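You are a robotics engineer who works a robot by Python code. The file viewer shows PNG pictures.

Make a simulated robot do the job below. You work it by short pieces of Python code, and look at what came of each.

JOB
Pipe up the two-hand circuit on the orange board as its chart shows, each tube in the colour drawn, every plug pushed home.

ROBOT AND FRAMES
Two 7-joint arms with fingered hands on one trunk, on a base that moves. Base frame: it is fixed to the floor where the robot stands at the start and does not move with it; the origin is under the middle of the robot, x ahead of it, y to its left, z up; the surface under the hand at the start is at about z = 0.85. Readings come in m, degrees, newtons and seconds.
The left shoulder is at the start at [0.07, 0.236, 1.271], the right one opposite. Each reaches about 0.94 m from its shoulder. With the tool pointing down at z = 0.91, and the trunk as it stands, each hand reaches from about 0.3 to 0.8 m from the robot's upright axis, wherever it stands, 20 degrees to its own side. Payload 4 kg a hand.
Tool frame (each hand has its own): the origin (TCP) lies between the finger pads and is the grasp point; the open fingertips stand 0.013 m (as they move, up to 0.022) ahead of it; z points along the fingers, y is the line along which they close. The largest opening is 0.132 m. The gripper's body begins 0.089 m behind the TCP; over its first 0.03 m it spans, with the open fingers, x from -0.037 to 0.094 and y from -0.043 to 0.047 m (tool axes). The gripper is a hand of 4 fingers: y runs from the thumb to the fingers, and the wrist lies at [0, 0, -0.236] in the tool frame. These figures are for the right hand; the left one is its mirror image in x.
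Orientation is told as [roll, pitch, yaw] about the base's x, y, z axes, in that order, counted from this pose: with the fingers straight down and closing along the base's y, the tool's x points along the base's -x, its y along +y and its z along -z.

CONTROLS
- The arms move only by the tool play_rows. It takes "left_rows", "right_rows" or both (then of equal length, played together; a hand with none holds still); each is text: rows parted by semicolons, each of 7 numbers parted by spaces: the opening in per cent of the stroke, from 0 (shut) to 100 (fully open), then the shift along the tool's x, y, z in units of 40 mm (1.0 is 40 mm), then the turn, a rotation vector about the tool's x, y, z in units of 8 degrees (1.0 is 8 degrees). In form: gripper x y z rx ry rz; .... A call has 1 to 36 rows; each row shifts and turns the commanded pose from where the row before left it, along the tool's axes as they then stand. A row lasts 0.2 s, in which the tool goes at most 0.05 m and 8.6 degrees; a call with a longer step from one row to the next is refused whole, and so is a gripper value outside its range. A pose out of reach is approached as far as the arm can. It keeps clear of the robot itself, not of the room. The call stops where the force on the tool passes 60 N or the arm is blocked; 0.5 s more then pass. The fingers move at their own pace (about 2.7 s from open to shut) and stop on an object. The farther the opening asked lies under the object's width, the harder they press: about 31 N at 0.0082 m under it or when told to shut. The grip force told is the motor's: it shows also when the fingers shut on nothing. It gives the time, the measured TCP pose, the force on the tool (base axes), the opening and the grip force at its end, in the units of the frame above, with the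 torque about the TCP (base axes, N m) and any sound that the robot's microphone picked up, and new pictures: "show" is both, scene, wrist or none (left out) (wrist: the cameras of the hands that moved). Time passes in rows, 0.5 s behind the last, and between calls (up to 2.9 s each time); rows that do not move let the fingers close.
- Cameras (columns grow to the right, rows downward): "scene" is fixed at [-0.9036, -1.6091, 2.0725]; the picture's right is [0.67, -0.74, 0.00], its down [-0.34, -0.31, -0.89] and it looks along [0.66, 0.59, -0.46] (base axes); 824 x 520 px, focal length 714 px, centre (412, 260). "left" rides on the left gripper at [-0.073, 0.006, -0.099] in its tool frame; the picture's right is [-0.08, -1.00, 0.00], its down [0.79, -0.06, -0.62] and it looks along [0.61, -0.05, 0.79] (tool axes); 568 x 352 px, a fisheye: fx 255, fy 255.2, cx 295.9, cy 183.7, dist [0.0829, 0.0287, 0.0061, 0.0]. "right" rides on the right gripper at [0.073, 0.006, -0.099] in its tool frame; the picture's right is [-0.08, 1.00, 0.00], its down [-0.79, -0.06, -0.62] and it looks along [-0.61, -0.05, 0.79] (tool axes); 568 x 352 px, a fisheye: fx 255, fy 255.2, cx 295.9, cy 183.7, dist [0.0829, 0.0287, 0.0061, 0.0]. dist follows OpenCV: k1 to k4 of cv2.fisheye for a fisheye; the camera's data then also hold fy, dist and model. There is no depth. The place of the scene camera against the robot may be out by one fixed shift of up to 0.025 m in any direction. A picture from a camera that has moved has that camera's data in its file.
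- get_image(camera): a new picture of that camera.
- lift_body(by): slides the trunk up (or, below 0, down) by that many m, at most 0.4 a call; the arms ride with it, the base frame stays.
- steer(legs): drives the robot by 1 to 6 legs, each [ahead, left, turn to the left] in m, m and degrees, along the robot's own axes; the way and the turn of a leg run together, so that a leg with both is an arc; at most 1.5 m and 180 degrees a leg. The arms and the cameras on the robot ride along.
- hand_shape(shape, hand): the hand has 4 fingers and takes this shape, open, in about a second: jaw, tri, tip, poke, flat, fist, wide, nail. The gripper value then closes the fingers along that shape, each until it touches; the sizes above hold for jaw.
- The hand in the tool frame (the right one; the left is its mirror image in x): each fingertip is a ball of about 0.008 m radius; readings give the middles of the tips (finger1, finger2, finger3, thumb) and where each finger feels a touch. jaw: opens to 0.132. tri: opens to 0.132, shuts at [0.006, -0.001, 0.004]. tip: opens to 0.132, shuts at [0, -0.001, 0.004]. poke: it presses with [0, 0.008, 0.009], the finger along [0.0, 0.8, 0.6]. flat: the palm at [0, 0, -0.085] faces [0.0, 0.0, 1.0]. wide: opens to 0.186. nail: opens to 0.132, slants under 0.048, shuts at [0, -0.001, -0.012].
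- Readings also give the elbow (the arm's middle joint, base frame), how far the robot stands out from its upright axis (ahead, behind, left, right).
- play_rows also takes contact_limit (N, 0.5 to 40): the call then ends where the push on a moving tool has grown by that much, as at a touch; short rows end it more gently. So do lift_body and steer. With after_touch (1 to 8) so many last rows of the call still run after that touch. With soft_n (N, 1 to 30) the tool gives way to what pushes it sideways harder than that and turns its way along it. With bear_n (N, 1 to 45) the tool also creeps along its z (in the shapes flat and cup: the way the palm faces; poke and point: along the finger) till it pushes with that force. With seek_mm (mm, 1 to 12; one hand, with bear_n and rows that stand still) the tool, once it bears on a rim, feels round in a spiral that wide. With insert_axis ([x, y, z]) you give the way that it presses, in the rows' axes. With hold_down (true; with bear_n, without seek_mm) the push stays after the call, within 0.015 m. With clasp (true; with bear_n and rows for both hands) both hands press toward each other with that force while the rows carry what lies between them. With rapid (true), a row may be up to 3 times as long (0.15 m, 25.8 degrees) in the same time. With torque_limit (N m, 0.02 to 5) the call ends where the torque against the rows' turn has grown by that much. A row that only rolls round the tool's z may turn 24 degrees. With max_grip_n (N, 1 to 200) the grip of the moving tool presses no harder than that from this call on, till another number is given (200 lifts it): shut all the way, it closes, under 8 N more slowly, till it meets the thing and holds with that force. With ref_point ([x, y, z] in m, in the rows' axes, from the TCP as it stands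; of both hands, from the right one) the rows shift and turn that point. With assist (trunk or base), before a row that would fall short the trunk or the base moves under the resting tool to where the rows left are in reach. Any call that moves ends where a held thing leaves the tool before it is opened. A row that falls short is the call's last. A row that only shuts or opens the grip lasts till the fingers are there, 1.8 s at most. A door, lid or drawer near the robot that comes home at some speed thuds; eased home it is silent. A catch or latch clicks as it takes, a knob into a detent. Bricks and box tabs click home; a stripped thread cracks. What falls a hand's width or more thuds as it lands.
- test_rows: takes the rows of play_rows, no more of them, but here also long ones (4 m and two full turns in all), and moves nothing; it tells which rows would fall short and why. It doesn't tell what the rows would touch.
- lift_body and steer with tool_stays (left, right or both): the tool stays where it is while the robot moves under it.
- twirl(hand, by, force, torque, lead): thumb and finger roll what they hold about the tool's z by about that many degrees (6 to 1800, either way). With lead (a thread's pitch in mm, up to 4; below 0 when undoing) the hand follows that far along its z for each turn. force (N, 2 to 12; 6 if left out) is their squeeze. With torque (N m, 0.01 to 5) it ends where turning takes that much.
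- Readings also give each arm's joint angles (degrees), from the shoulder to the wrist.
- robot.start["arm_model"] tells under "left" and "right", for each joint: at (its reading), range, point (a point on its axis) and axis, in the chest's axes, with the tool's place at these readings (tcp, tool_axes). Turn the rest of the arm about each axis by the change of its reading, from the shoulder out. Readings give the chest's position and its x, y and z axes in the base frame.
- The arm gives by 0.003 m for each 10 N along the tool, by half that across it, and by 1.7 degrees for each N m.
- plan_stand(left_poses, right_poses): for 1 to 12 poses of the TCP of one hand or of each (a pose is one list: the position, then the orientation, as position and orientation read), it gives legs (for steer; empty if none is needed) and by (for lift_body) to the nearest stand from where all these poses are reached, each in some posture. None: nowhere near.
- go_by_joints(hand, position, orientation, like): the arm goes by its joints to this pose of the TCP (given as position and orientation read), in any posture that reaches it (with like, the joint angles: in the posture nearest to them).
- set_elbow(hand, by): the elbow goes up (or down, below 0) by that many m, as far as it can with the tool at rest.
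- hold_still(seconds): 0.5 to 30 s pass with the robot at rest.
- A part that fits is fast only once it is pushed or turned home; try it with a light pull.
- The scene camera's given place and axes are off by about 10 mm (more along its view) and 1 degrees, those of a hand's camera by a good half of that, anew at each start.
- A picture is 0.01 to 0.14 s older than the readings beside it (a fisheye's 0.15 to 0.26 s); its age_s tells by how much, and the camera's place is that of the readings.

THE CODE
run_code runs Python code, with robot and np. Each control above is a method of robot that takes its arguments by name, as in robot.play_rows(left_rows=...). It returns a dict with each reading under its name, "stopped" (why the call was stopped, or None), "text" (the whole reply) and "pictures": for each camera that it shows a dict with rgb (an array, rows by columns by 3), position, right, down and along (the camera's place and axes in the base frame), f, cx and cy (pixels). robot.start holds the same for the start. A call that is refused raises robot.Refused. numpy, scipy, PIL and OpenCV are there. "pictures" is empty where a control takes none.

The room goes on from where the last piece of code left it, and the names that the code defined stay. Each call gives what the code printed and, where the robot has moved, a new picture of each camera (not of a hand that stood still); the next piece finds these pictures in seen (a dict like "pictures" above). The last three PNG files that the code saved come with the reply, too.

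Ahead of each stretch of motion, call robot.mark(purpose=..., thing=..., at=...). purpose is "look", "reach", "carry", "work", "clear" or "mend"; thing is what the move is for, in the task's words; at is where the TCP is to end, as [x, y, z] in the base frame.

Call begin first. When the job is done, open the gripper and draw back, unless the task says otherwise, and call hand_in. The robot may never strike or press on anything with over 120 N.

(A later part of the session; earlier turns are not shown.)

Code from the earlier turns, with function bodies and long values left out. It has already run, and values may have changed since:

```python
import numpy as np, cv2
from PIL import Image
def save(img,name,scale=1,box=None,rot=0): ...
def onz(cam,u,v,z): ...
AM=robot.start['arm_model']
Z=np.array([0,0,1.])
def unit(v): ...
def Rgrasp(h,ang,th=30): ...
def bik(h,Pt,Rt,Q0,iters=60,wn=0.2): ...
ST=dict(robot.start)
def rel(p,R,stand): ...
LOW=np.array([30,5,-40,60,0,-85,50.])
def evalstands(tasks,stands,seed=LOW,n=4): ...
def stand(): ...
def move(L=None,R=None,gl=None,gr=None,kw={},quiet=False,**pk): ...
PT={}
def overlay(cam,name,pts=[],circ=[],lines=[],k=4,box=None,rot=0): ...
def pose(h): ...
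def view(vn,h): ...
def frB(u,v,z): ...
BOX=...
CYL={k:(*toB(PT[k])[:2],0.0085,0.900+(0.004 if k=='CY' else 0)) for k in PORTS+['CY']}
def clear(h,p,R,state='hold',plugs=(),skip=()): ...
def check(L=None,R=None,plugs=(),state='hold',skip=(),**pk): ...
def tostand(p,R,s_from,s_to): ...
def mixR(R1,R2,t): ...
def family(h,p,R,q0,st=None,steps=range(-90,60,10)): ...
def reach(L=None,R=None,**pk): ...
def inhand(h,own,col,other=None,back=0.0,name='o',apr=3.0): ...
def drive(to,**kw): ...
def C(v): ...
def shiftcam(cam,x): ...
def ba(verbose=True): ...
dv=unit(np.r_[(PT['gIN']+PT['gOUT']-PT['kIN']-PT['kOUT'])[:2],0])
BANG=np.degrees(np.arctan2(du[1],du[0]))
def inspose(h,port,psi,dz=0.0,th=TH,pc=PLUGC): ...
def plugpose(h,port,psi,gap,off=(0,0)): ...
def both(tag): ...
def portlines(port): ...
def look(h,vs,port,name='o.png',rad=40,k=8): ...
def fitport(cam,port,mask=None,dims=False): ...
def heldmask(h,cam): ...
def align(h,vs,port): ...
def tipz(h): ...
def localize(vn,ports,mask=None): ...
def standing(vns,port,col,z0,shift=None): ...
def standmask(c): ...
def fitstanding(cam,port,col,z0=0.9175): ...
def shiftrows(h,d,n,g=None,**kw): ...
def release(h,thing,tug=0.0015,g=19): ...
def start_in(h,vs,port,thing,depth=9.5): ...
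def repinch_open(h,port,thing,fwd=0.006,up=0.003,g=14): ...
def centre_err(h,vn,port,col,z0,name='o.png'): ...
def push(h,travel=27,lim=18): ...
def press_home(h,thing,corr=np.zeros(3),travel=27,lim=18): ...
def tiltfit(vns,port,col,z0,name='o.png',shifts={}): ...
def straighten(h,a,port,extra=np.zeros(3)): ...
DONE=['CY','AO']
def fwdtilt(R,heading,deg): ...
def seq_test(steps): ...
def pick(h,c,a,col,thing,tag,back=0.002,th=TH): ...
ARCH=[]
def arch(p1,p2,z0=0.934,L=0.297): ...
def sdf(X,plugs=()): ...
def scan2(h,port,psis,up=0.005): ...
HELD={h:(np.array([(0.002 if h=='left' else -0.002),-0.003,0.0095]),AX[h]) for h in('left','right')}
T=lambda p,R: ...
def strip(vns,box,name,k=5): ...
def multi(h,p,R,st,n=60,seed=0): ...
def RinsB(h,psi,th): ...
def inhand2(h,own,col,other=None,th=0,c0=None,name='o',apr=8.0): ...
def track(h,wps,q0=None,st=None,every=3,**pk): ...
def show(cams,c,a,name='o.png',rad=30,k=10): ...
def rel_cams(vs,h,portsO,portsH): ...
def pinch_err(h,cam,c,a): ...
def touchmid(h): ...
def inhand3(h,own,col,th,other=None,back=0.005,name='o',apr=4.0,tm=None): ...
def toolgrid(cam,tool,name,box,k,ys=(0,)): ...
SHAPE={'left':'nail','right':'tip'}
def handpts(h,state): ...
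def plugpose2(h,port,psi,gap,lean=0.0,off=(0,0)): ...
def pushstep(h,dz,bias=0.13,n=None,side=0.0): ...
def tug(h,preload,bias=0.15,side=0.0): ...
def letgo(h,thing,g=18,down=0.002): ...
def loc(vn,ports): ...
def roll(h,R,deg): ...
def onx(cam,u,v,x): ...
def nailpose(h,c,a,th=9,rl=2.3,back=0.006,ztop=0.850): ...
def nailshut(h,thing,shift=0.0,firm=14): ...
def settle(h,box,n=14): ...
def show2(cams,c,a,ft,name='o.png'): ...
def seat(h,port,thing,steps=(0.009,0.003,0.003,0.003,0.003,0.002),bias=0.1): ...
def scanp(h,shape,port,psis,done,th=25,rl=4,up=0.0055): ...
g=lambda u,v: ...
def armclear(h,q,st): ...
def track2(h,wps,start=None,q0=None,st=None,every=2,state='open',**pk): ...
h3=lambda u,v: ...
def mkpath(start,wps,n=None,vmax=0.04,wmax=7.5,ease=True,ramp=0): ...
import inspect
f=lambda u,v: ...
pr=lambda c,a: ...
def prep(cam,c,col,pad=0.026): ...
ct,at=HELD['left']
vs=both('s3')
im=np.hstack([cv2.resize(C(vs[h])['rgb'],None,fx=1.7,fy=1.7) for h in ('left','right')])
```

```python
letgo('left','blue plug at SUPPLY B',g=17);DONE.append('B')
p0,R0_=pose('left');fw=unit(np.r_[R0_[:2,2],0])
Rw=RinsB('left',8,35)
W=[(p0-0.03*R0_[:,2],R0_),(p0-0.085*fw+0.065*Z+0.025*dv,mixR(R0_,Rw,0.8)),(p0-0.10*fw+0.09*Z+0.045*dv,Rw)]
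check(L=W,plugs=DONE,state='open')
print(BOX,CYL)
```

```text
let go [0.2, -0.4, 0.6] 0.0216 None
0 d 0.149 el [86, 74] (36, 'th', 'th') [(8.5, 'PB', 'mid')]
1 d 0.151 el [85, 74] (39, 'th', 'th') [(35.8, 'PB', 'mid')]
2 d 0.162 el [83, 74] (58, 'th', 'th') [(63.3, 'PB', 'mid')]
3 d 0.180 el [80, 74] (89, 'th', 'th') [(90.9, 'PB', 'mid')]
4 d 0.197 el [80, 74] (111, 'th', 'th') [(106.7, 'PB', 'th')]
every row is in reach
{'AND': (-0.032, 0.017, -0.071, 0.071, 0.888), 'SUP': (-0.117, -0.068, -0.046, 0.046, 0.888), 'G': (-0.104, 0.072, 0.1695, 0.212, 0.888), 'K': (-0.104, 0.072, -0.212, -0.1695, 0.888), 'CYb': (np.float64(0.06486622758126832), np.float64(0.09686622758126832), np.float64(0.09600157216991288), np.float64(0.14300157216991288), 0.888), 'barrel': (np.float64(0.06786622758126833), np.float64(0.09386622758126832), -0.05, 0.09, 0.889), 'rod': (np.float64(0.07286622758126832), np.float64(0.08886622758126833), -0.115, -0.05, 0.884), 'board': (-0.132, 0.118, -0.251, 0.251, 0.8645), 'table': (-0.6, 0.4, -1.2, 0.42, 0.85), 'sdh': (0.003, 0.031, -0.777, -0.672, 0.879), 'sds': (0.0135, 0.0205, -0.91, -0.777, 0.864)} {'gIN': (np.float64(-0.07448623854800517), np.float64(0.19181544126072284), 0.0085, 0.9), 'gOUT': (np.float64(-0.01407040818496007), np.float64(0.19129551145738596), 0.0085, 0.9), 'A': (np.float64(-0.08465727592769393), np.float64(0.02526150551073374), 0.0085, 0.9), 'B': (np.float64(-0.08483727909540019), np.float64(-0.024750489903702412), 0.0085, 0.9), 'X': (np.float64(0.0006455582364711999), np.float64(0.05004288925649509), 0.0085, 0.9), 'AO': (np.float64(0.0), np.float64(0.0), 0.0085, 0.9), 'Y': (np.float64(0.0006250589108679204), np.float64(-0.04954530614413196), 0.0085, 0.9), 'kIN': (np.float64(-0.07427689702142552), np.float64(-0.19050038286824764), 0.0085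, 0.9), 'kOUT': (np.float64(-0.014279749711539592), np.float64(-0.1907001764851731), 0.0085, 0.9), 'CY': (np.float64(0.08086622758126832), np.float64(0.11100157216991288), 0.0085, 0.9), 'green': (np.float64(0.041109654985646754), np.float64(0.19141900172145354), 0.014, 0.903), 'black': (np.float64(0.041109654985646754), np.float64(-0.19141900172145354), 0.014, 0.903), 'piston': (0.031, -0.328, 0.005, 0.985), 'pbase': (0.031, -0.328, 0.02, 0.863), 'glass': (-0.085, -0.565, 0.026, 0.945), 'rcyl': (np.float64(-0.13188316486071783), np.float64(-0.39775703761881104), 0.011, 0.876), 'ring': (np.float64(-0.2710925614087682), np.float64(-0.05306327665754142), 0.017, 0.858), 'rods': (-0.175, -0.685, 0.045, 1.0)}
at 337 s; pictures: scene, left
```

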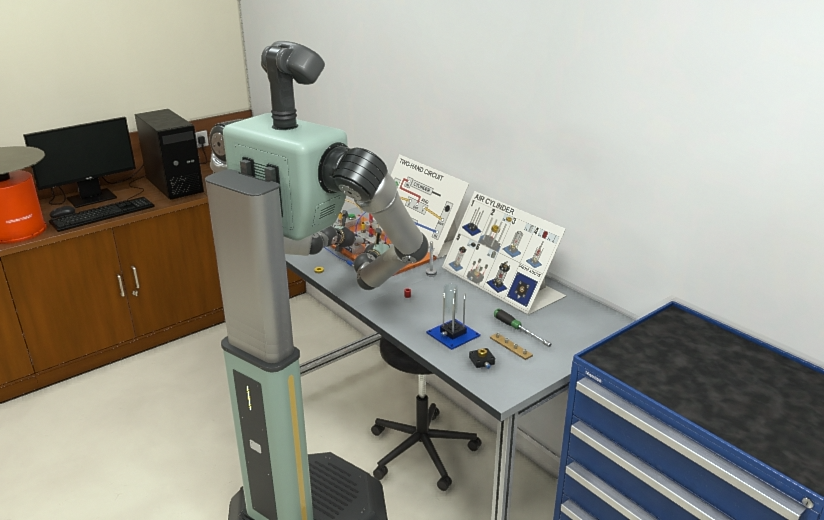

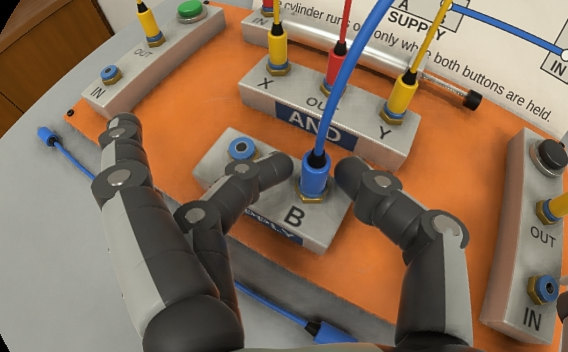

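```python
track2('left',W,every=2)
robot.mark(purpose='clear',thing='blue plug at SUPPLY B',at=W[-1][0].tolist())
r=move(L=W)
vs=both('s4')
print(ST['right_touch'])
cam=C('Rs4');print(fitport(cam,'kIN',heldmask('right',cam)))
print(localize('Ls4',['A','gIN','kIN']))
hr=inhand3('right','Rs4','blue',10,name='i')
look('right',vs,'kIN')
```

```text
0 [-6, 16, -26, 94, 33, -26, 102] 0.0 (129, 'table') (8.5, 'PB', 'mid')
   2 [-16, 28, -20, 112, 16, -36, 112] 0.0 (189, 'table') (63.3, 'PB', 'mid')
   4 [-21, 39, -8, 121, -7, -38, 130] 0.0 (243, 'table') (106.7, 'PB', 'th')
t 338.4 stopped None
  left [0.6248, 0.1879, 1.0069] [-0.3, -55.1, -0.7] F [0.2, -0.1, -0.1] T [0.01, 0.01, -0.01] w 0.0216 g 0.0 q [-21, 40, -10, 122, -4, -38, 130]
   {'right_touch': [None, [0.0, 0.0054, -0.0103], None, [0.0002, -0.0074, -0.0114]], "left joints allow a turn about the tool's z of": [320.0, -70.0]}
   err left [ 0.5 -0.2 -2.3] mm 0.2 deg
[None, [0.0, 0.0054, -0.0103], None, [0.0002, -0.0074, -0.0114]]
(array([0.6992, 0.014 , 0.8995]), array([-1.4463, -0.1248]))
port shifts {'A': [1.8, -1.1], 'gIN': [3.7, -2.2], 'kIN': [-1.7, 1.9]}
[ 0.0018 -0.0011  0.    ]
right c [-5.  -2.  -9.8] below pinch 5.3 pitch 9.3 side -1.1 tip [-32.7  -2.6  -5.2]
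tip-port (u,v,z) mm [1.8 0.5 9.4] tilt [0.3 0.1]
right box origin 254 184 k 8
left box origin 413 110 k 8
at 338 s; pictures: scene, left, i.png, o.png
```

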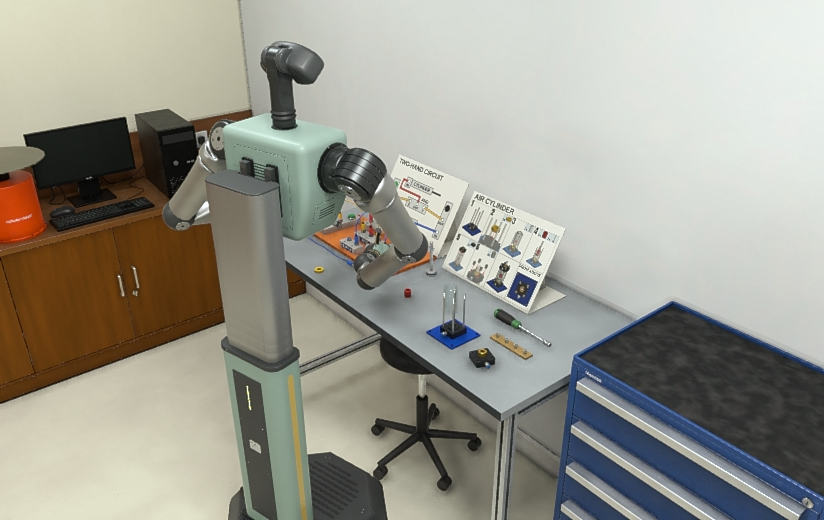

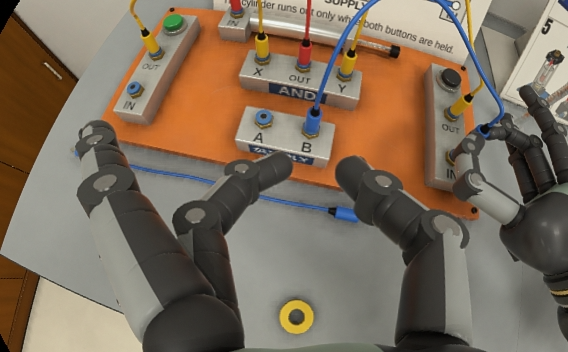

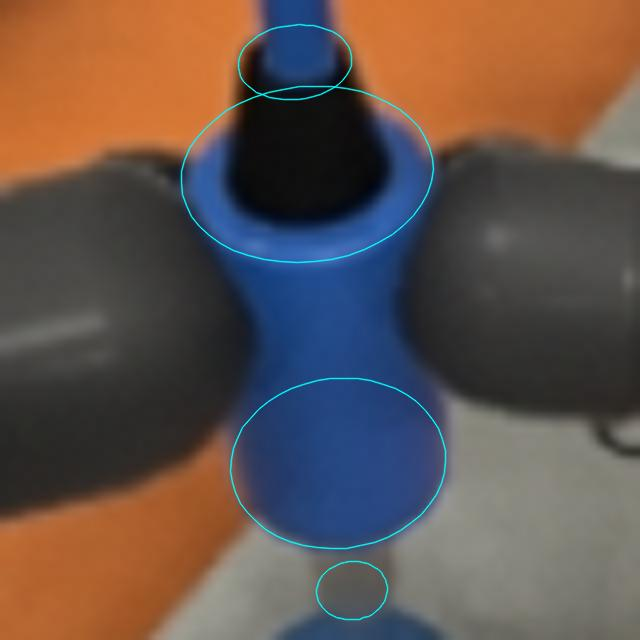

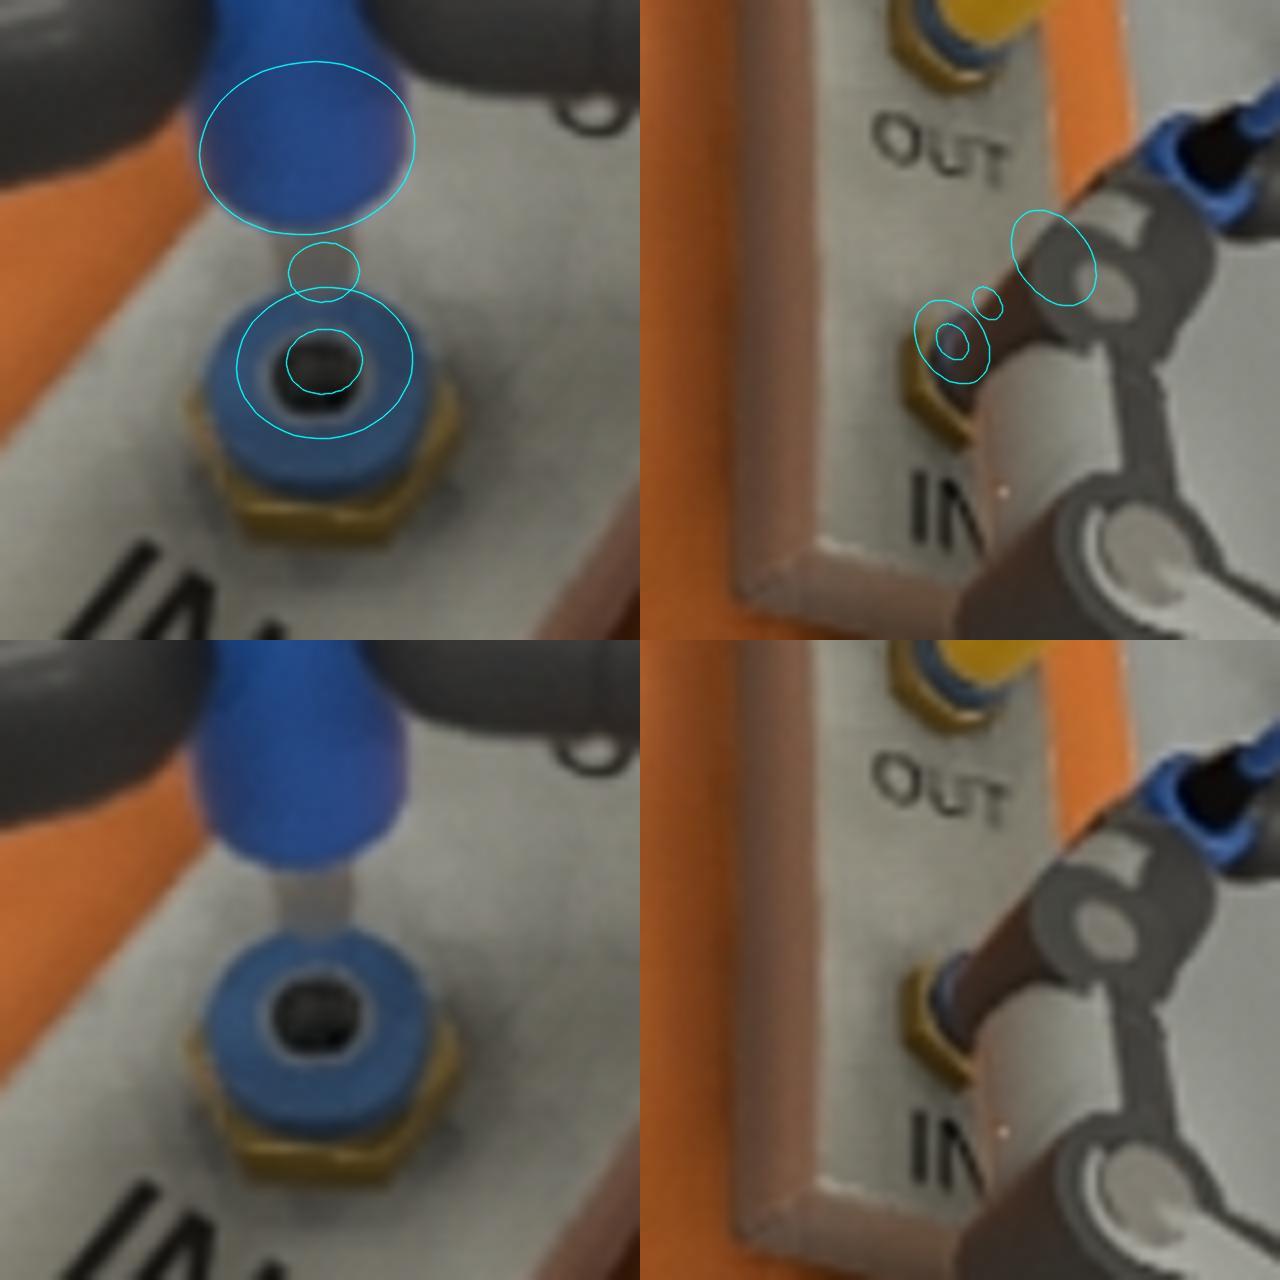

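```python
HELD['right']=hr
r=start_in('right',vs,'kIN','blue plug into black IN')
vs=both('s5');look('right',vs,'kIN')
```

```text
port seen [0.6992 0.014  0.8995] tip [0.7022 0.0151 0.909 ] need [-3.  -1.1 -9.5]
t 340.6 stopped stopped in row 8 (right hand): the force on the tool changed by as much as was asked; the commanded pose now lies on the row's line, as far along as the tool got
  right [0.7104, 0.0154, 0.9258] [1.5, 80.0, -151.5] F [-0.6, 0.3, -4.0] T [0.07, -0.02, 0.02] w 0.0069 g 14.6 q [37, 5, -111, 60, 58, -29, 146]
   {'right_touch': [None, [0.0, 0.0049, -0.0088], None, [-0.0011, -0.0084, -0.0096]], "right joints allow a turn about the tool's z of": [80.0, -340.0], 'stopped in row 8 (right hand)': "the force on the tool changed by as much as was asked; the commanded pose now lies on the row's line, as far along as the tool got"}
tip z -4.963628094308725
tip-port (u,v,z) mm [-0.5 -0.8 -4.3] tilt [-1.   0.3]
right box origin 252 175 k 8
left box origin 411 113 k 8
at 341 s; pictures: scene, right, o.png
```

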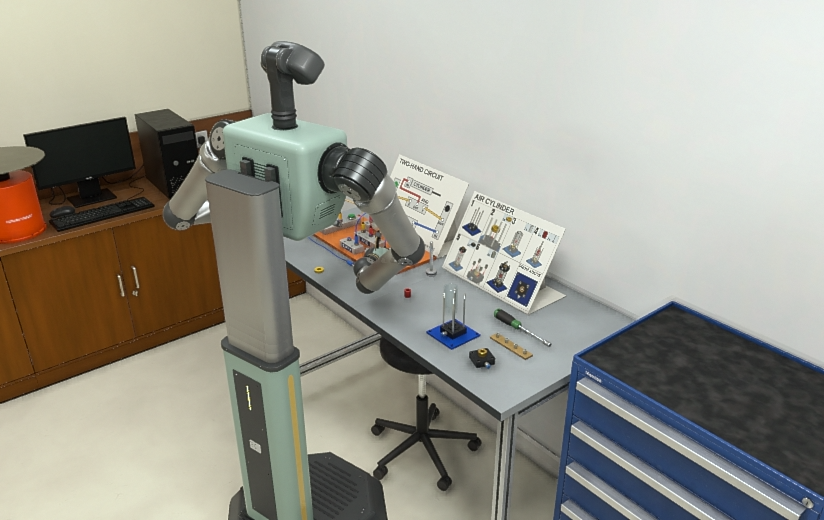

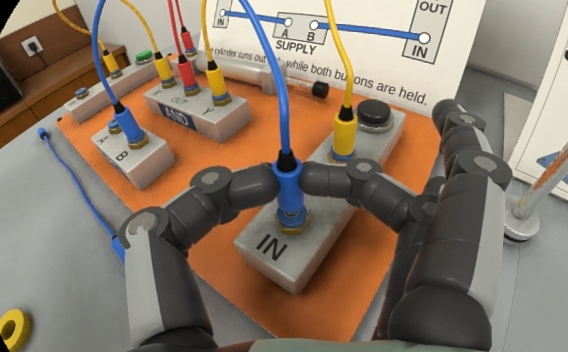

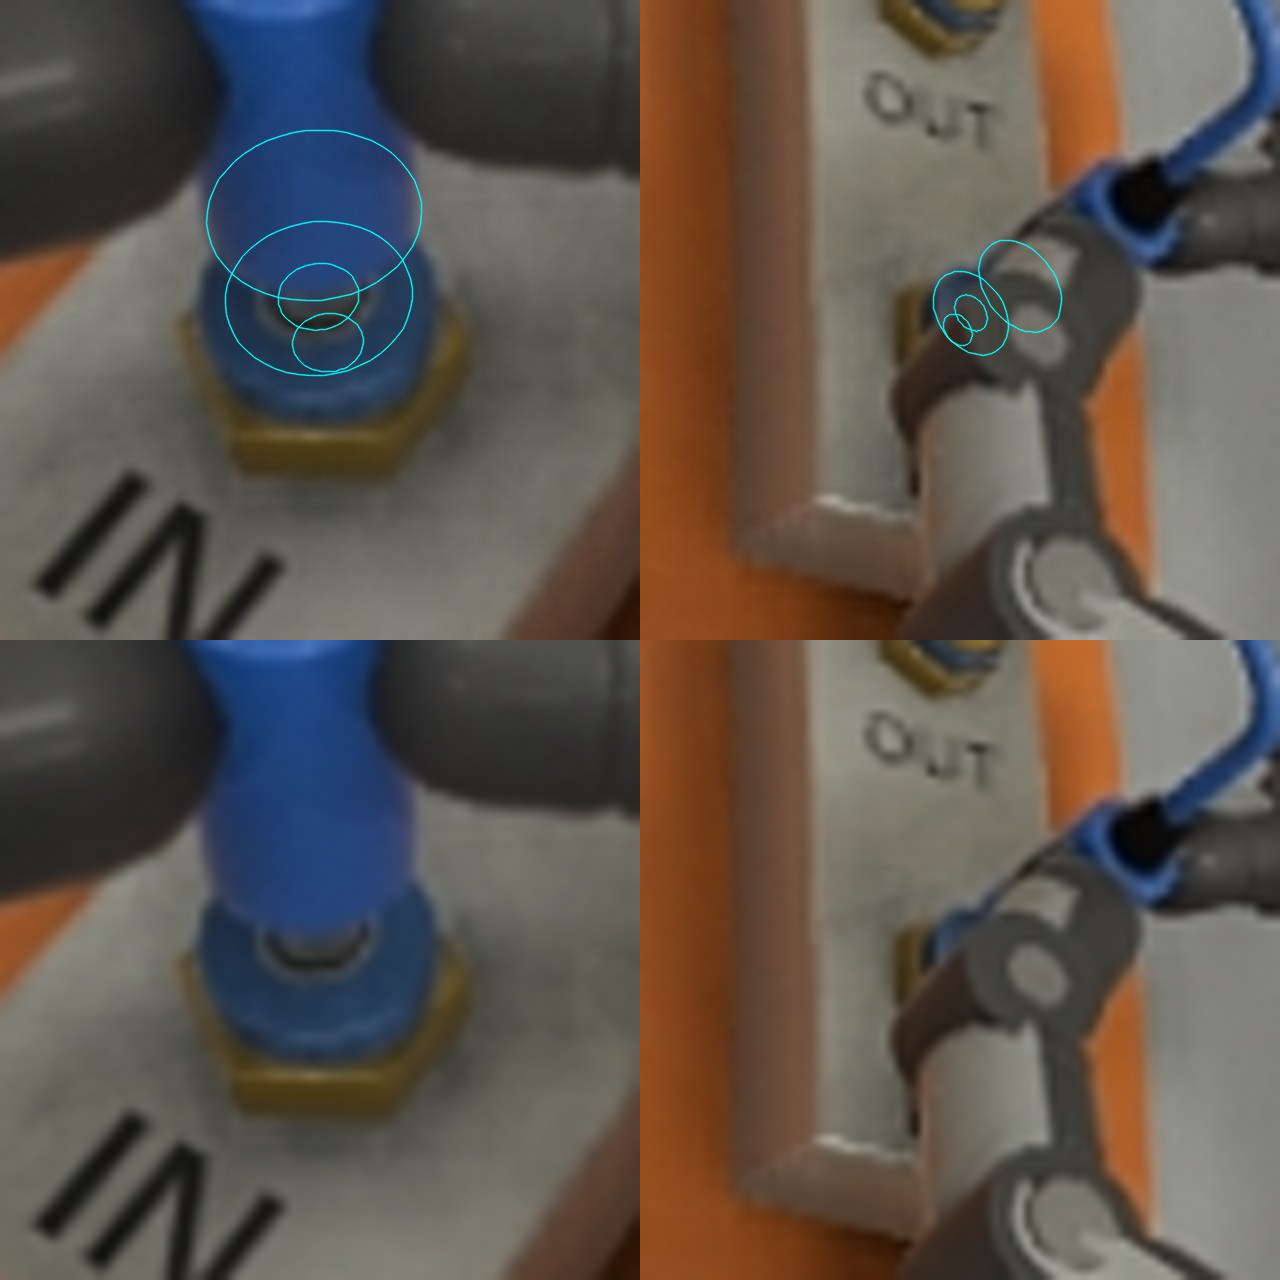

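```python
p0,_=pose('right');robot.mark(purpose='work',thing='blue plug into black IN',at=(p0-0.01*Z).tolist())
r=pushstep('right',0.006,bias=0.0)
r=pushstep('right',0.003,bias=0.0)
```

```text
t 341.3 z 0.9253 tipz -5.6 F fw/side/up [ 1.  -1.3  4.7] g 14.1 w 0.0069 [None, [0.0, 0.0046, -0.0092], None, [-0.0009, -0.0081, -0.0098]]  
t 341.8 z 0.9231 tipz -7.7 F fw/side/up [-1.6 -0.9  9.3] g 14.1 w 0.0075 [None, [0.0004, 0.0045, -0.0092], None, [-0.0001, -0.0084, -0.0094]]
at 342 s; pictures: scene, right
```

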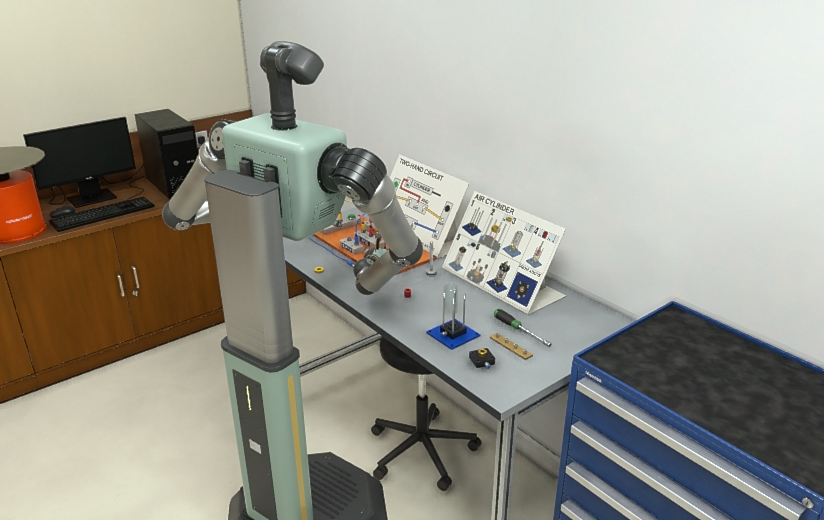

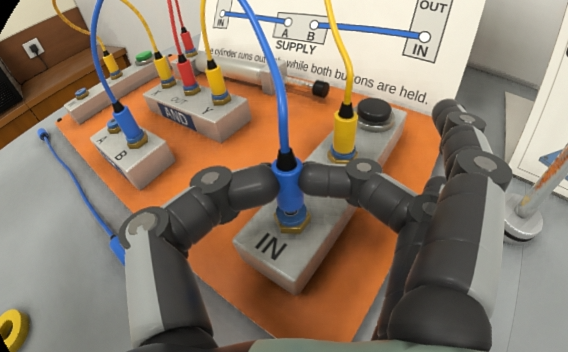

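```python
snap=False;after=0
for k in range(6):
    r=pushstep('right',0.003,bias=0.0)
    if snap: after+=1
    if 'snap' in (r.get('heard') or ''): snap=True
    t=r.get('right_touch')
    if r['stopped'] or ST['right_force'][2]>18 or (after>=1 and ST['right_force'][2]>15.5) or ST['right_finger_force']<10 or not(t[1] and t[3]) or t[1][2]>-0.006: break
print(snap)
```

```text
t 342.4 z 0.9224 tipz -8.4 F fw/side/up [-1.7  0.4 11.8] g 14.4 w 0.0078 [None, [-0.0006, 0.005, -0.0086], None, [0.0004, -0.008, -0.0104]]  
t 343.1 z 0.916 tipz -14.8 F fw/side/up [-2.9 -0.6 11.2] g 13.4 w 0.0083 [None, [-0.0015, 0.0049, -0.0089], None, [0.0008, -0.0081, -0.011]] snap 
t 343.5 z 0.9157 tipz -15.1 F fw/side/up [-2.7  0.3 14.3] g 14.3 w 0.0083 [None, [-0.0014, 0.005, -0.0094], None, [0.0003, -0.0082, -0.0109]]  
t 344.1 z 0.9139 tipz -17.0 F fw/side/up [-2.8  0.2 17.6] g 14.0 w 0.0089 [None, [-0.0012, 0.0049, -0.009], None, [0.0003, -0.0078, -0.0108]]  
True
at 344 s; pictures: scene, right
```

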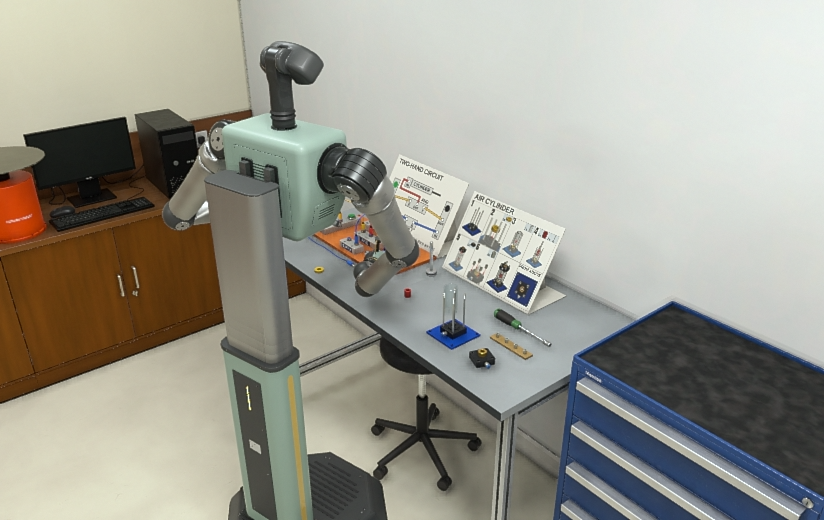

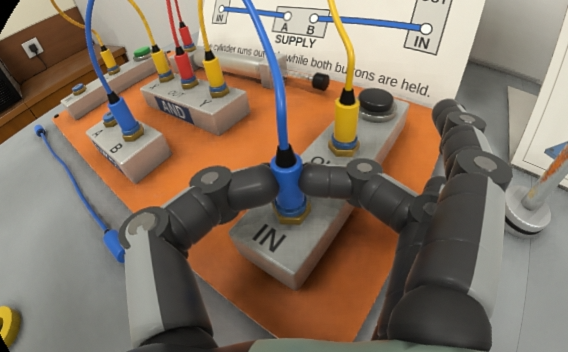

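```python
tug('right',0.0095,bias=0.0)
view('Rs6','right');cm=C('Rs6');Image.fromarray(cv2.resize(cm['rgb'][110:260,200:400],None,fx=5,fy=5,interpolation=cv2.INTER_CUBIC)).save('o.png')
```

```text
t 345.0 z 0.9157 tipz -15.0 F fw/side/up [-2.3 -1.  -1. ] g 14.3 w 0.0083 [None, [-0.001, 0.0056, -0.0092], None, [0.0003, -0.0081, -0.0101]]  
t 345.4 z 0.9161 tipz -14.7 F fw/side/up [-1.2 -2.8 -5.4] g 14.1 w 0.0077 [None, [-0.0018, 0.0054, -0.0085], None, [-0.0011, -0.0081, -0.0102]]
at 345 s; pictures: scene, o.png
```

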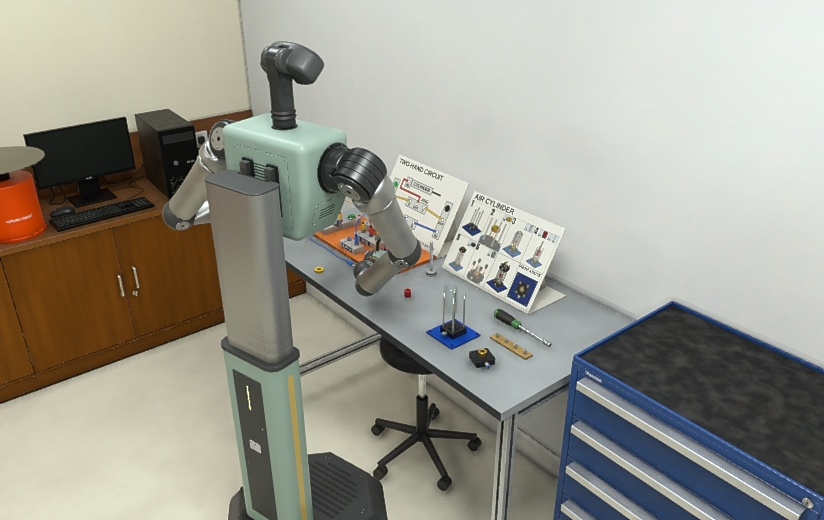

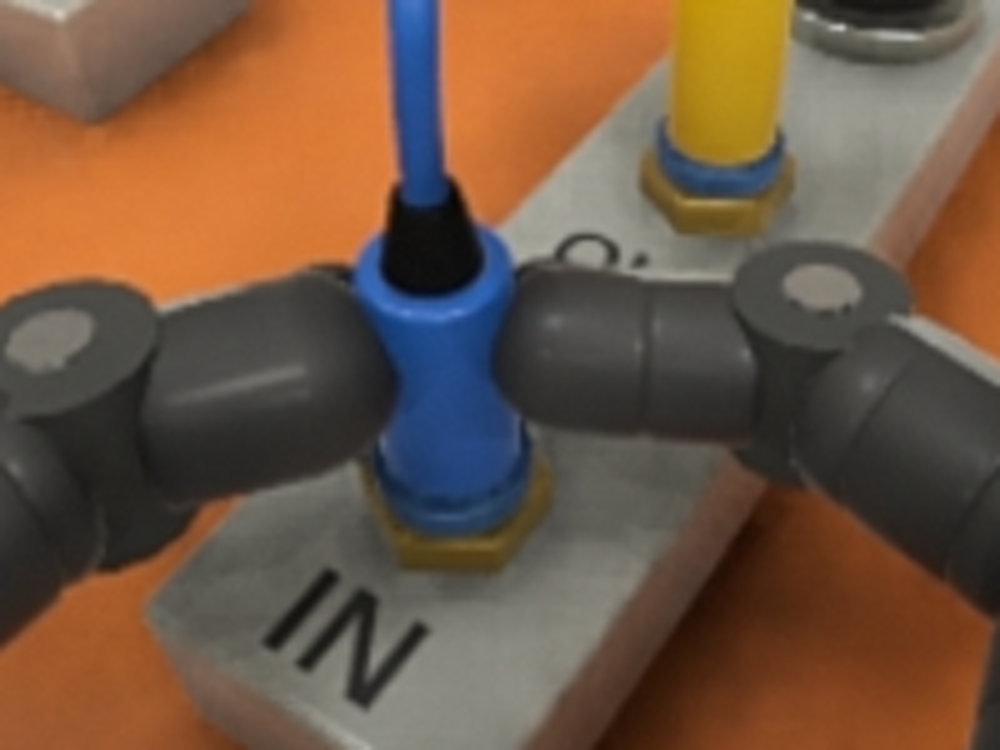

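```python
letgo('right','blue plug at black IN',g=18,down=0.002);DONE.append('kIN')
print(list(ARCH.keys()) if isinstance(ARCH,dict) else type(ARCH))
ARCH['blu2']=arch('B','kIN')
cm=C('Ls3');save(cm,'a.png') if False else None
for vn,nm in (('Ls3','a.png'),('Ls4','b.png')):
    cm=C(vn)
    lines=[[frB(u,v,0.85) for u in np.linspace(-0.32,0.2,20)] for v in (0.3,0.35,0.42)]+[[frB(u,v,0.85) for v in np.linspace(-0.2,0.42,20)] for u in (-0.32,-0.245)]
    overlay(cm,nm,[],[],lines,k=2.5)
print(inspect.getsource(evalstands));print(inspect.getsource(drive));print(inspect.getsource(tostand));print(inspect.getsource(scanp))
```

```text
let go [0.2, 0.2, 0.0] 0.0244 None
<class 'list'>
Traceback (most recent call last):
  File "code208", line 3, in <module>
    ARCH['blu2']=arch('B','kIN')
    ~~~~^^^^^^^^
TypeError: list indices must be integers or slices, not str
at 347 s; pictures: scene, right
```

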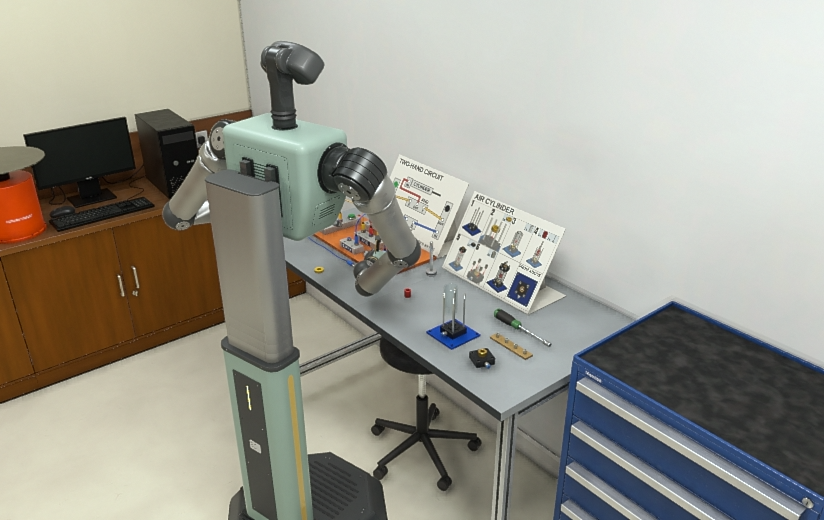

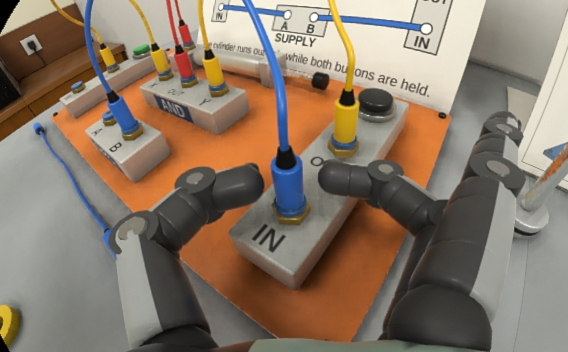

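```python
ARCH.append(('blu2',arch('B','kIN')))
for vn,nm in (('Ls3','a.png'),('Ls4','b.png')):
    cm=C(vn)
    lines=[[frB(u,v,0.85) for u in np.linspace(-0.32,0.2,20)] for v in (0.3,0.35,0.42)]+[[frB(u,v,0.85) for v in np.linspace(-0.2,0.42,20)] for u in (-0.32,-0.245)]
    overlay(cm,nm,[],[],lines,k=2.5)
print(LOW,stand())
```

```text
[ 30.   5. -40.  60.   0. -85.  50.] (0.1325, -0.1499, 6.0, 1.4415)
at 347 s; pictures: a.png, b.png
```

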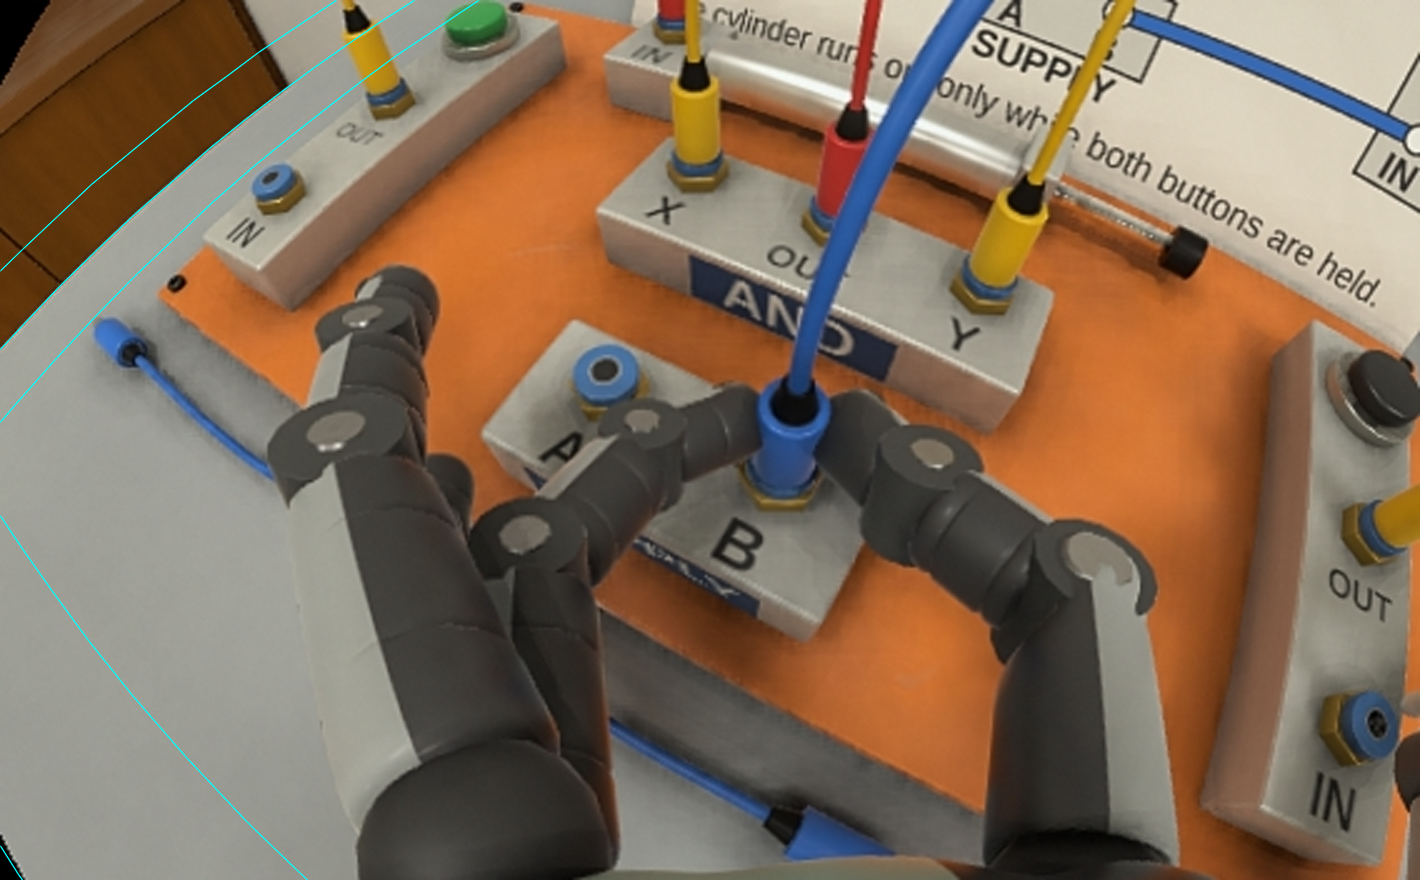

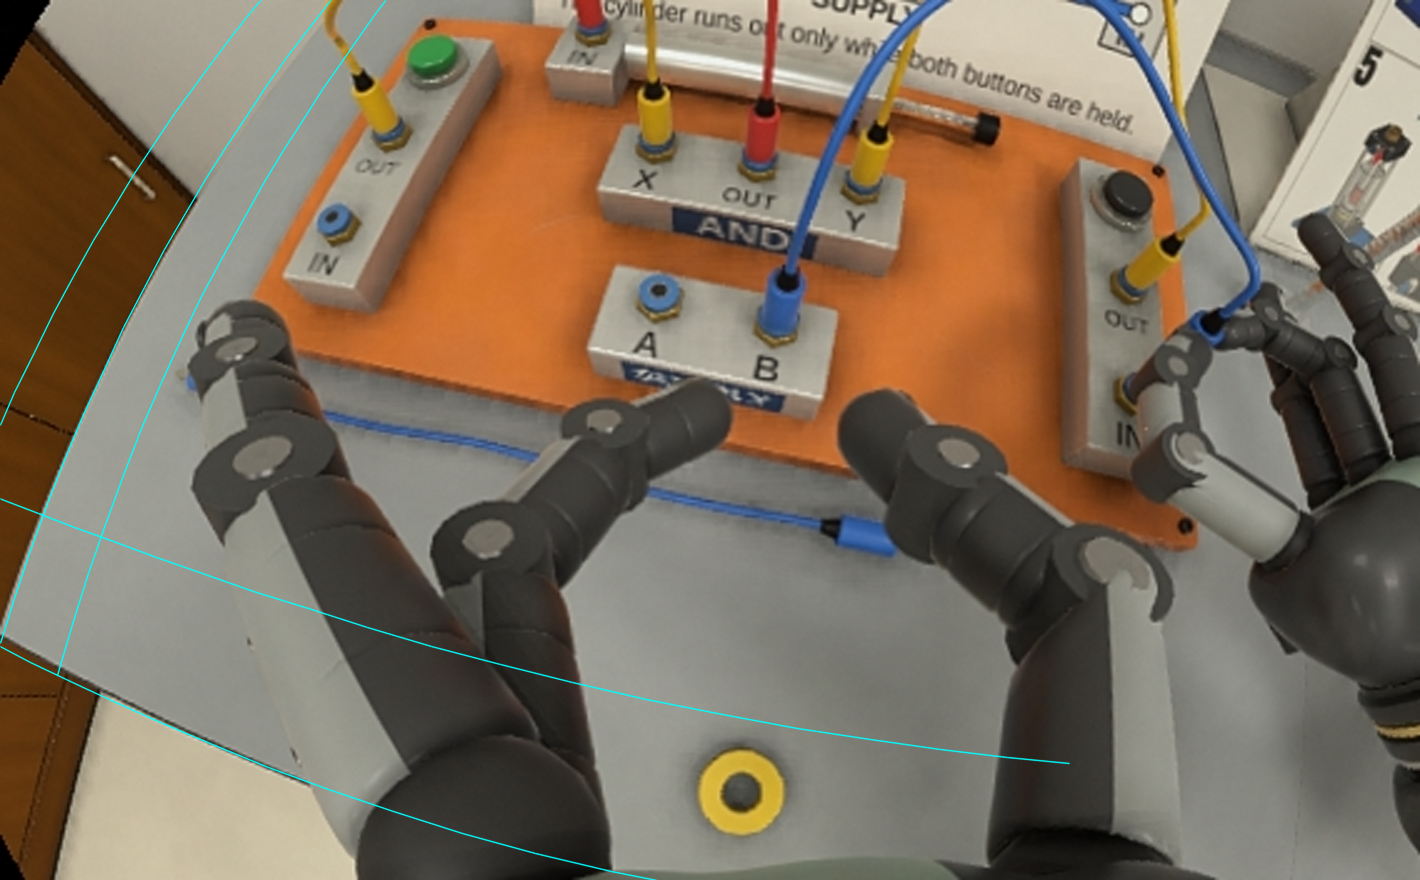

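```python
BOX['table']=(-0.317,0.4,-1.2,0.35,0.85)
scanp('right','nail','A',(-50,-40,-30,-20,-10,0),DONE,th=10,rl=0)
scanp('right','tip','A',(-50,-40,-30,-20,-10,0),DONE,th=26,rl=4)
scanp('left','tip','gIN',(-60,-45,-30,-15,0,15),DONE,th=26,rl=3.5)
scanp('left','nail','gIN',(-60,-45,-30,-15,0,15),DONE,th=10,rl=0)
```

```text
right nail A 10 0
   -50 (27.8, 'PB', 'mid') (18.6, 'SUP', 'sp-1') (20.4, 'board', 'box')
   -40 (22.8, 'PB', 'mid') (7.4, 'SUP', 'sp-1') (18.5, 'PB', 'mid')
   -30 (17.7, 'PB', 'mid') (-1.0, 'SUP', 'sp-1') (11.8, 'PB', 'mid')
   -20 (13.1, 'blu2', 'mid') (-2.5, 'SUP', 'sp-1') (4.5, 'PB', 'mid')
   -10 (8.4, 'blu2', 'mid') (-1.9, 'SUP', 'sp-1') (-2.4, 'PB', 'mid')
   0 (3.2, 'blu2', 'mid') (-2.0, 'PB', 'mid') (-7.5, 'PB', 'mid')
right tip A 26 4
   -50 (30.2, 'PB', 'mid') (20.1, 'SUP', 'th') (19.5, 'SUP', 'th')
   -40 (29.1, 'PB', 'mid') (20.1, 'SUP', 'th') (19.5, 'SUP', 'th')
   -30 (27.8, 'PB', 'mid') (16.2, 'SUP', 'sp-1') (18.7, 'PB', 'mid')
   -20 (20.1, 'blu2', 'sp+1') (8.9, 'SUP', 'sp-1') (14.5, 'PB', 'mid')
   -10 (12.6, 'blu2', 'sp+1') (9.8, 'SUP', 'sp-1') (9.1, 'PB', 'mid')
   0 (5.9, 'blu2', 'sp+1') (10.3, 'PB', 'mid') (3.5, 'PB', 'mid')
left tip gIN 26 3.5
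   -60 (31.7, 'yelarch', 'mid') (20.2, 'G', 'th') (19.7, 'G', 'th')
   -45 (36.0, 'yelarch', 'mid') (20.2, 'G', 'th') (19.7, 'G', 'th')
   -30 (38.2, 'yelarch', 'mid') (20.2, 'G', 'th') (19.7, 'G', 'th')
   -15 (40.4, 'yelarch', 'mid') (20.2, 'G', 'th') (19.7, 'G', 'th')
   0 (41.7, 'yelarch', 'th') (20.2, 'G', 'th') (19.7, 'G', 'th')
   15 (38.7, 'yelarch', 'th') (20.2, 'G', 'th') (19.7, 'G', 'th')
left nail gIN 10 0
   -60 (23.5, 'PgOUT', 'sp-1') (6.5, 'G', 'sp-1') (19.1, 'PgOUT', 'mid')
   -45 (33.3, 'yelarch', 'mid') (19.6, 'board', 'sp-1') (20.5, 'G', 'th')
   -30 (38.9, 'yelarch', 'mid') (20.4, 'G', 'th') (20.7, 'G', 'th')
   -15 (42.0, 'yelarch', 'mid') (20.6, 'G', 'th') (20.9, 'G', 'th')
   0 (42.5, 'yelarch', 'th') (20.7, 'G', 'th') (20.9, 'G', 'th')
   15 (39.6, 'yelarch', 'th') (20.7, 'G', 'th') (20.9, 'G', 'th')
at 347 s; pictures: none, as the robot has not moved
```

```python
sc=view('S9','scene')
for uv in [(0,400),(150,345),(305,292),(300,372),(382,345)]: print(uv,onz(sc,*uv,0.0))
print({k:v for k,v in ST.items() if 'out' in k or 'stand' in k})
SH0=dict(SHAPE)
SHAPE['left']='nail'
for (u,v,hd) in [(-0.225,0.255,108),(-0.235,0.255,105),(-0.235,0.265,105),(-0.22,0.275,105),(-0.21,0.285,105),(-0.2,0.29,100),(-0.25,0.25,105),(-0.23,0.27,110)]:
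    a_=np.array([np.cos(np.radians(hd+BANG)),np.sin(np.radians(hd+BANG)),0]);tcp,Rg=nailpose('left',frB(u,v,0.857),a_)
    print(u,v,hd,clear('left',tcp,Rg,'open',DONE,skip=('table',))[:2])
SHAPE.update(SH0)
```

```text
(0, 400) [-0.2718  1.5685  0.    ]
(150, 345) [0.4256 1.4647 0.    ]
(305, 292) [1.3174 1.2925 0.    ]
(300, 372) [0.7931 0.7065 0.    ]
(382, 345) [1.2257 0.573  0.    ]
{'stands out': [0.63, 0.288, 0.541, 0.307], "left joints allow a turn about the tool's z of": [320.0, -70.0], "right joints allow a turn about the tool's z of": [80.0, -350.0]}
-0.225 0.255 108 [(-3.6, 'board', 'sp+1'), (37.5, 'G', 'sp+1')]
-0.235 0.255 105 [(-8.3, 'board', 'sp+1'), (39.3, 'G', 'sp+1')]
-0.235 0.265 105 [(0.9, 'board', 'sp+1'), (47.5, 'G', 'sp+1')]
-0.22 0.275 105 [(9.6, 'board', 'sp+1'), (48.3, 'G', 'sp+1')]
-0.21 0.285 105 [(18.6, 'board', 'sp+1'), (53.0, 'G', 'sp+1')]
-0.2 0.29 100 [(15.6, 'board', 'sp+1'), (48.2, 'G', 'sp+1')]
-0.25 0.25 105 [(2.0, 'board', 'sp+1'), (44.8, 'G', 'sp+1')]
-0.23 0.27 110 [(12.7, 'board', 'sp+1'), (55.5, 'G', 'sp+1')]
at 347 s; pictures: none, as the robot has not moved
```

```python
def adir(hd): return np.array([np.cos(np.radians(hd+BANG)),np.sin(np.radians(hd+BANG)),0])
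Rd=Rgrasp('left',90+BANG,0);T1=(frB(-0.158,0.247,0.865),Rd)
T2=nailpose('left',frB(-0.215,0.283,0.857),adir(108))
T3=(frB(-0.17,0.165,1.185),RinsB('left',-45,23))
T4=(frB(-0.135,0.135,0.935),roll('right',RinsB('right',-18,27),3.5))
R5=RinsB('left',-33,10);T5=(np.r_[PT['gIN'][:2],0.917]+0.011*R5[:,2],R5)
R6=roll('right',RinsB('right',-26,26),3.5);T6=(np.r_[PT['A'][:2],0.918],R6)
tasks=[('left',*T1),('left',*T2),('left',*T3),('right',*T4),('left',*T5),('right',*T6)]
seeds=[[20,30,-40,90,0,-70,130],[20,30,-40,90,0,-70,130],[54,21,-93,122,28,-68,137],[-12,13,-34,102,40,-25,93],[38,5,-112,63,58,-31,146],[-5,17,-26,96,33,-28,102]]
print(AM['left']['range'])
for st in [(0.13,0.35,-10,1.44),(0.17,0.4,-15,1.44),(0.17,0.5,-15,1.44),(0.19,0.55,-20,1.44),(0.19,0.62,-22,1.44),(0.12,0.5,-10,1.44),(0.15,0.55,-10,1.44)]:
    print(st)
    for (h,p_,R_),sd_ in zip(tasks,seeds):
        pr_,Rr=rel(p_,R_,st);Q0=np.array(sd_,float)+np.r_[np.zeros((1,7)),np.random.RandomState(0).randn(7,7)*[10,8,20,10,30,10,40]]
        Q,err,mg,pts=bik(h,np.repeat(pr_[None],8,0),np.repeat(Rr[None],8,0),Q0,wn=0.05)
        i=0 if err[0]<0.002 and mg[0]>5 else np.argmax(np.where(err<0.002,mg,-1))
        print('   ',h,Q[i].round().astype(int).tolist(),round(err[i],4),round(mg[i]),i)
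```

```text
[[ -66.  170.]
 [ -15.  147.]
 [-147.  147.]
 [   2.  144.]
 [ -84.   84.]
 [-115.  115.]
 [-172.  172.]]
(0.13, 0.35, -10, 1.44)
    left [18, -1, 8, 73, -65, -93, 59] 0.0 14 7
    left [9, 4, 0, 83, -60, -96, 78] 0.0 19 0
    left [42, 74, -68, 133, -7, -19, 159] 0.0 11 0
    right [40, -15, -115, 49, 65, -83, 147] 0.0 0 0
    left [31, 38, -89, 70, 38, 8, 150] 0.0 22 0
    right [25, -13, -74, 44, 75, -46, 119] 0.0 2 2
(0.17, 0.4, -15, 1.44)
    left [9, -5, 9, 85, -59, -97, 56] 0.0 10 0
    left [1, 2, -1, 92, -54, -99, 79] 0.0 16 0
    left [-8, 20, 8, 141, -63, -34, 145] 0.0 3 6
    right [14, -15, -76, 59, 80, -36, 102] 0.0 0 0
    left [29, 39, -94, 78, 47, -1, 147] 0.0 25 0
    right [12, -11, -58, 61, 72, -28, 102] 0.0 4 5
(0.17, 0.5, -15, 1.44)
    left [18, -5, -6, 73, -65, -93, 77] 0.0 10 0
    left [9, -1, -15, 83, -49, -99, 87] 0.0 14 0
    left [39, 52, -69, 135, -5, -46, 153] 0.0 9 0
    right [2, -7, -53, 79, 66, -23, 89] 0.0 8 0
    left [30, 27, -92, 72, 44, -6, 143] 0.0 29 0
    right [7, -2, -44, 74, 61, -25, 97] 0.0 13 0
(0.19, 0.55, -20, 1.44)
    left [16, -6, -6, 76, -62, -94, 80] 0.0 9 0
    left [7, -1, -17, 85, -44, -100, 90] 0.0 14 0
    left [42, 48, -77, 136, 9, -55, 145] 0.0 8 0
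    right [-1, -2, -52, 85, 60, -24, 88] 0.0 13 0
    left [29, 25, -93, 72, 49, -11, 141] 0.0 31 0
    right [6, 1, -43, 78, 54, -25, 97] 0.0 16 0
(0.19, 0.62, -22, 1.44)
    left [24, -6, -16, 65, -61, -89, 91] 0.0 9 0
    left [14, -4, -23, 76, -40, -98, 95] 0.0 11 0
    left [37, 35, -71, 129, 10, -60, 136] 0.0 15 0
    right [-1, 3, -45, 89, 50, -26, 90] 0.0 18 0
    left [29, 17, -90, 65, 48, -13, 140] 0.0 32 0
    right [6, 5, -37, 79, 44, -26, 100] 0.0 20 0
(0.12, 0.5, -10, 1.44)
    left [35, -1, -22, 51, -66, -77, 86] 0.0 14 0
    left [22, -2, -20, 67, -53, -93, 91] 0.0 13 0
    left [33, 40, -52, 124, -24, -39, 153] 0.0 19 0
    right [8, -6, -50, 74, 66, -27, 93] 0.0 9 0
    left [32, 19, -85, 60, 33, 2, 144] 0.0 28 0
    right [12, -2, -40, 68, 59, -27, 101] 0.0 13 0
(0.15, 0.55, -10, 1.44)
    left [34, -6, -26, 52, -63, -79, 88] 0.0 9 0
    left [21, -5, -26, 67, -47, -94, 92] 0.0 10 0
    left [32, 31, -55, 124, -20, -47, 147] 0.0 20 0
    right [0, -1, -44, 85, 61, -25, 90] 0.0 14 0
    left [32, 14, -87, 59, 36, -2, 142] 0.0 29 0
    right [6, 4, -35, 78, 55, -26, 98] 0.0 19 0
at 347 s; pictures: none, as the robot has not moved
```

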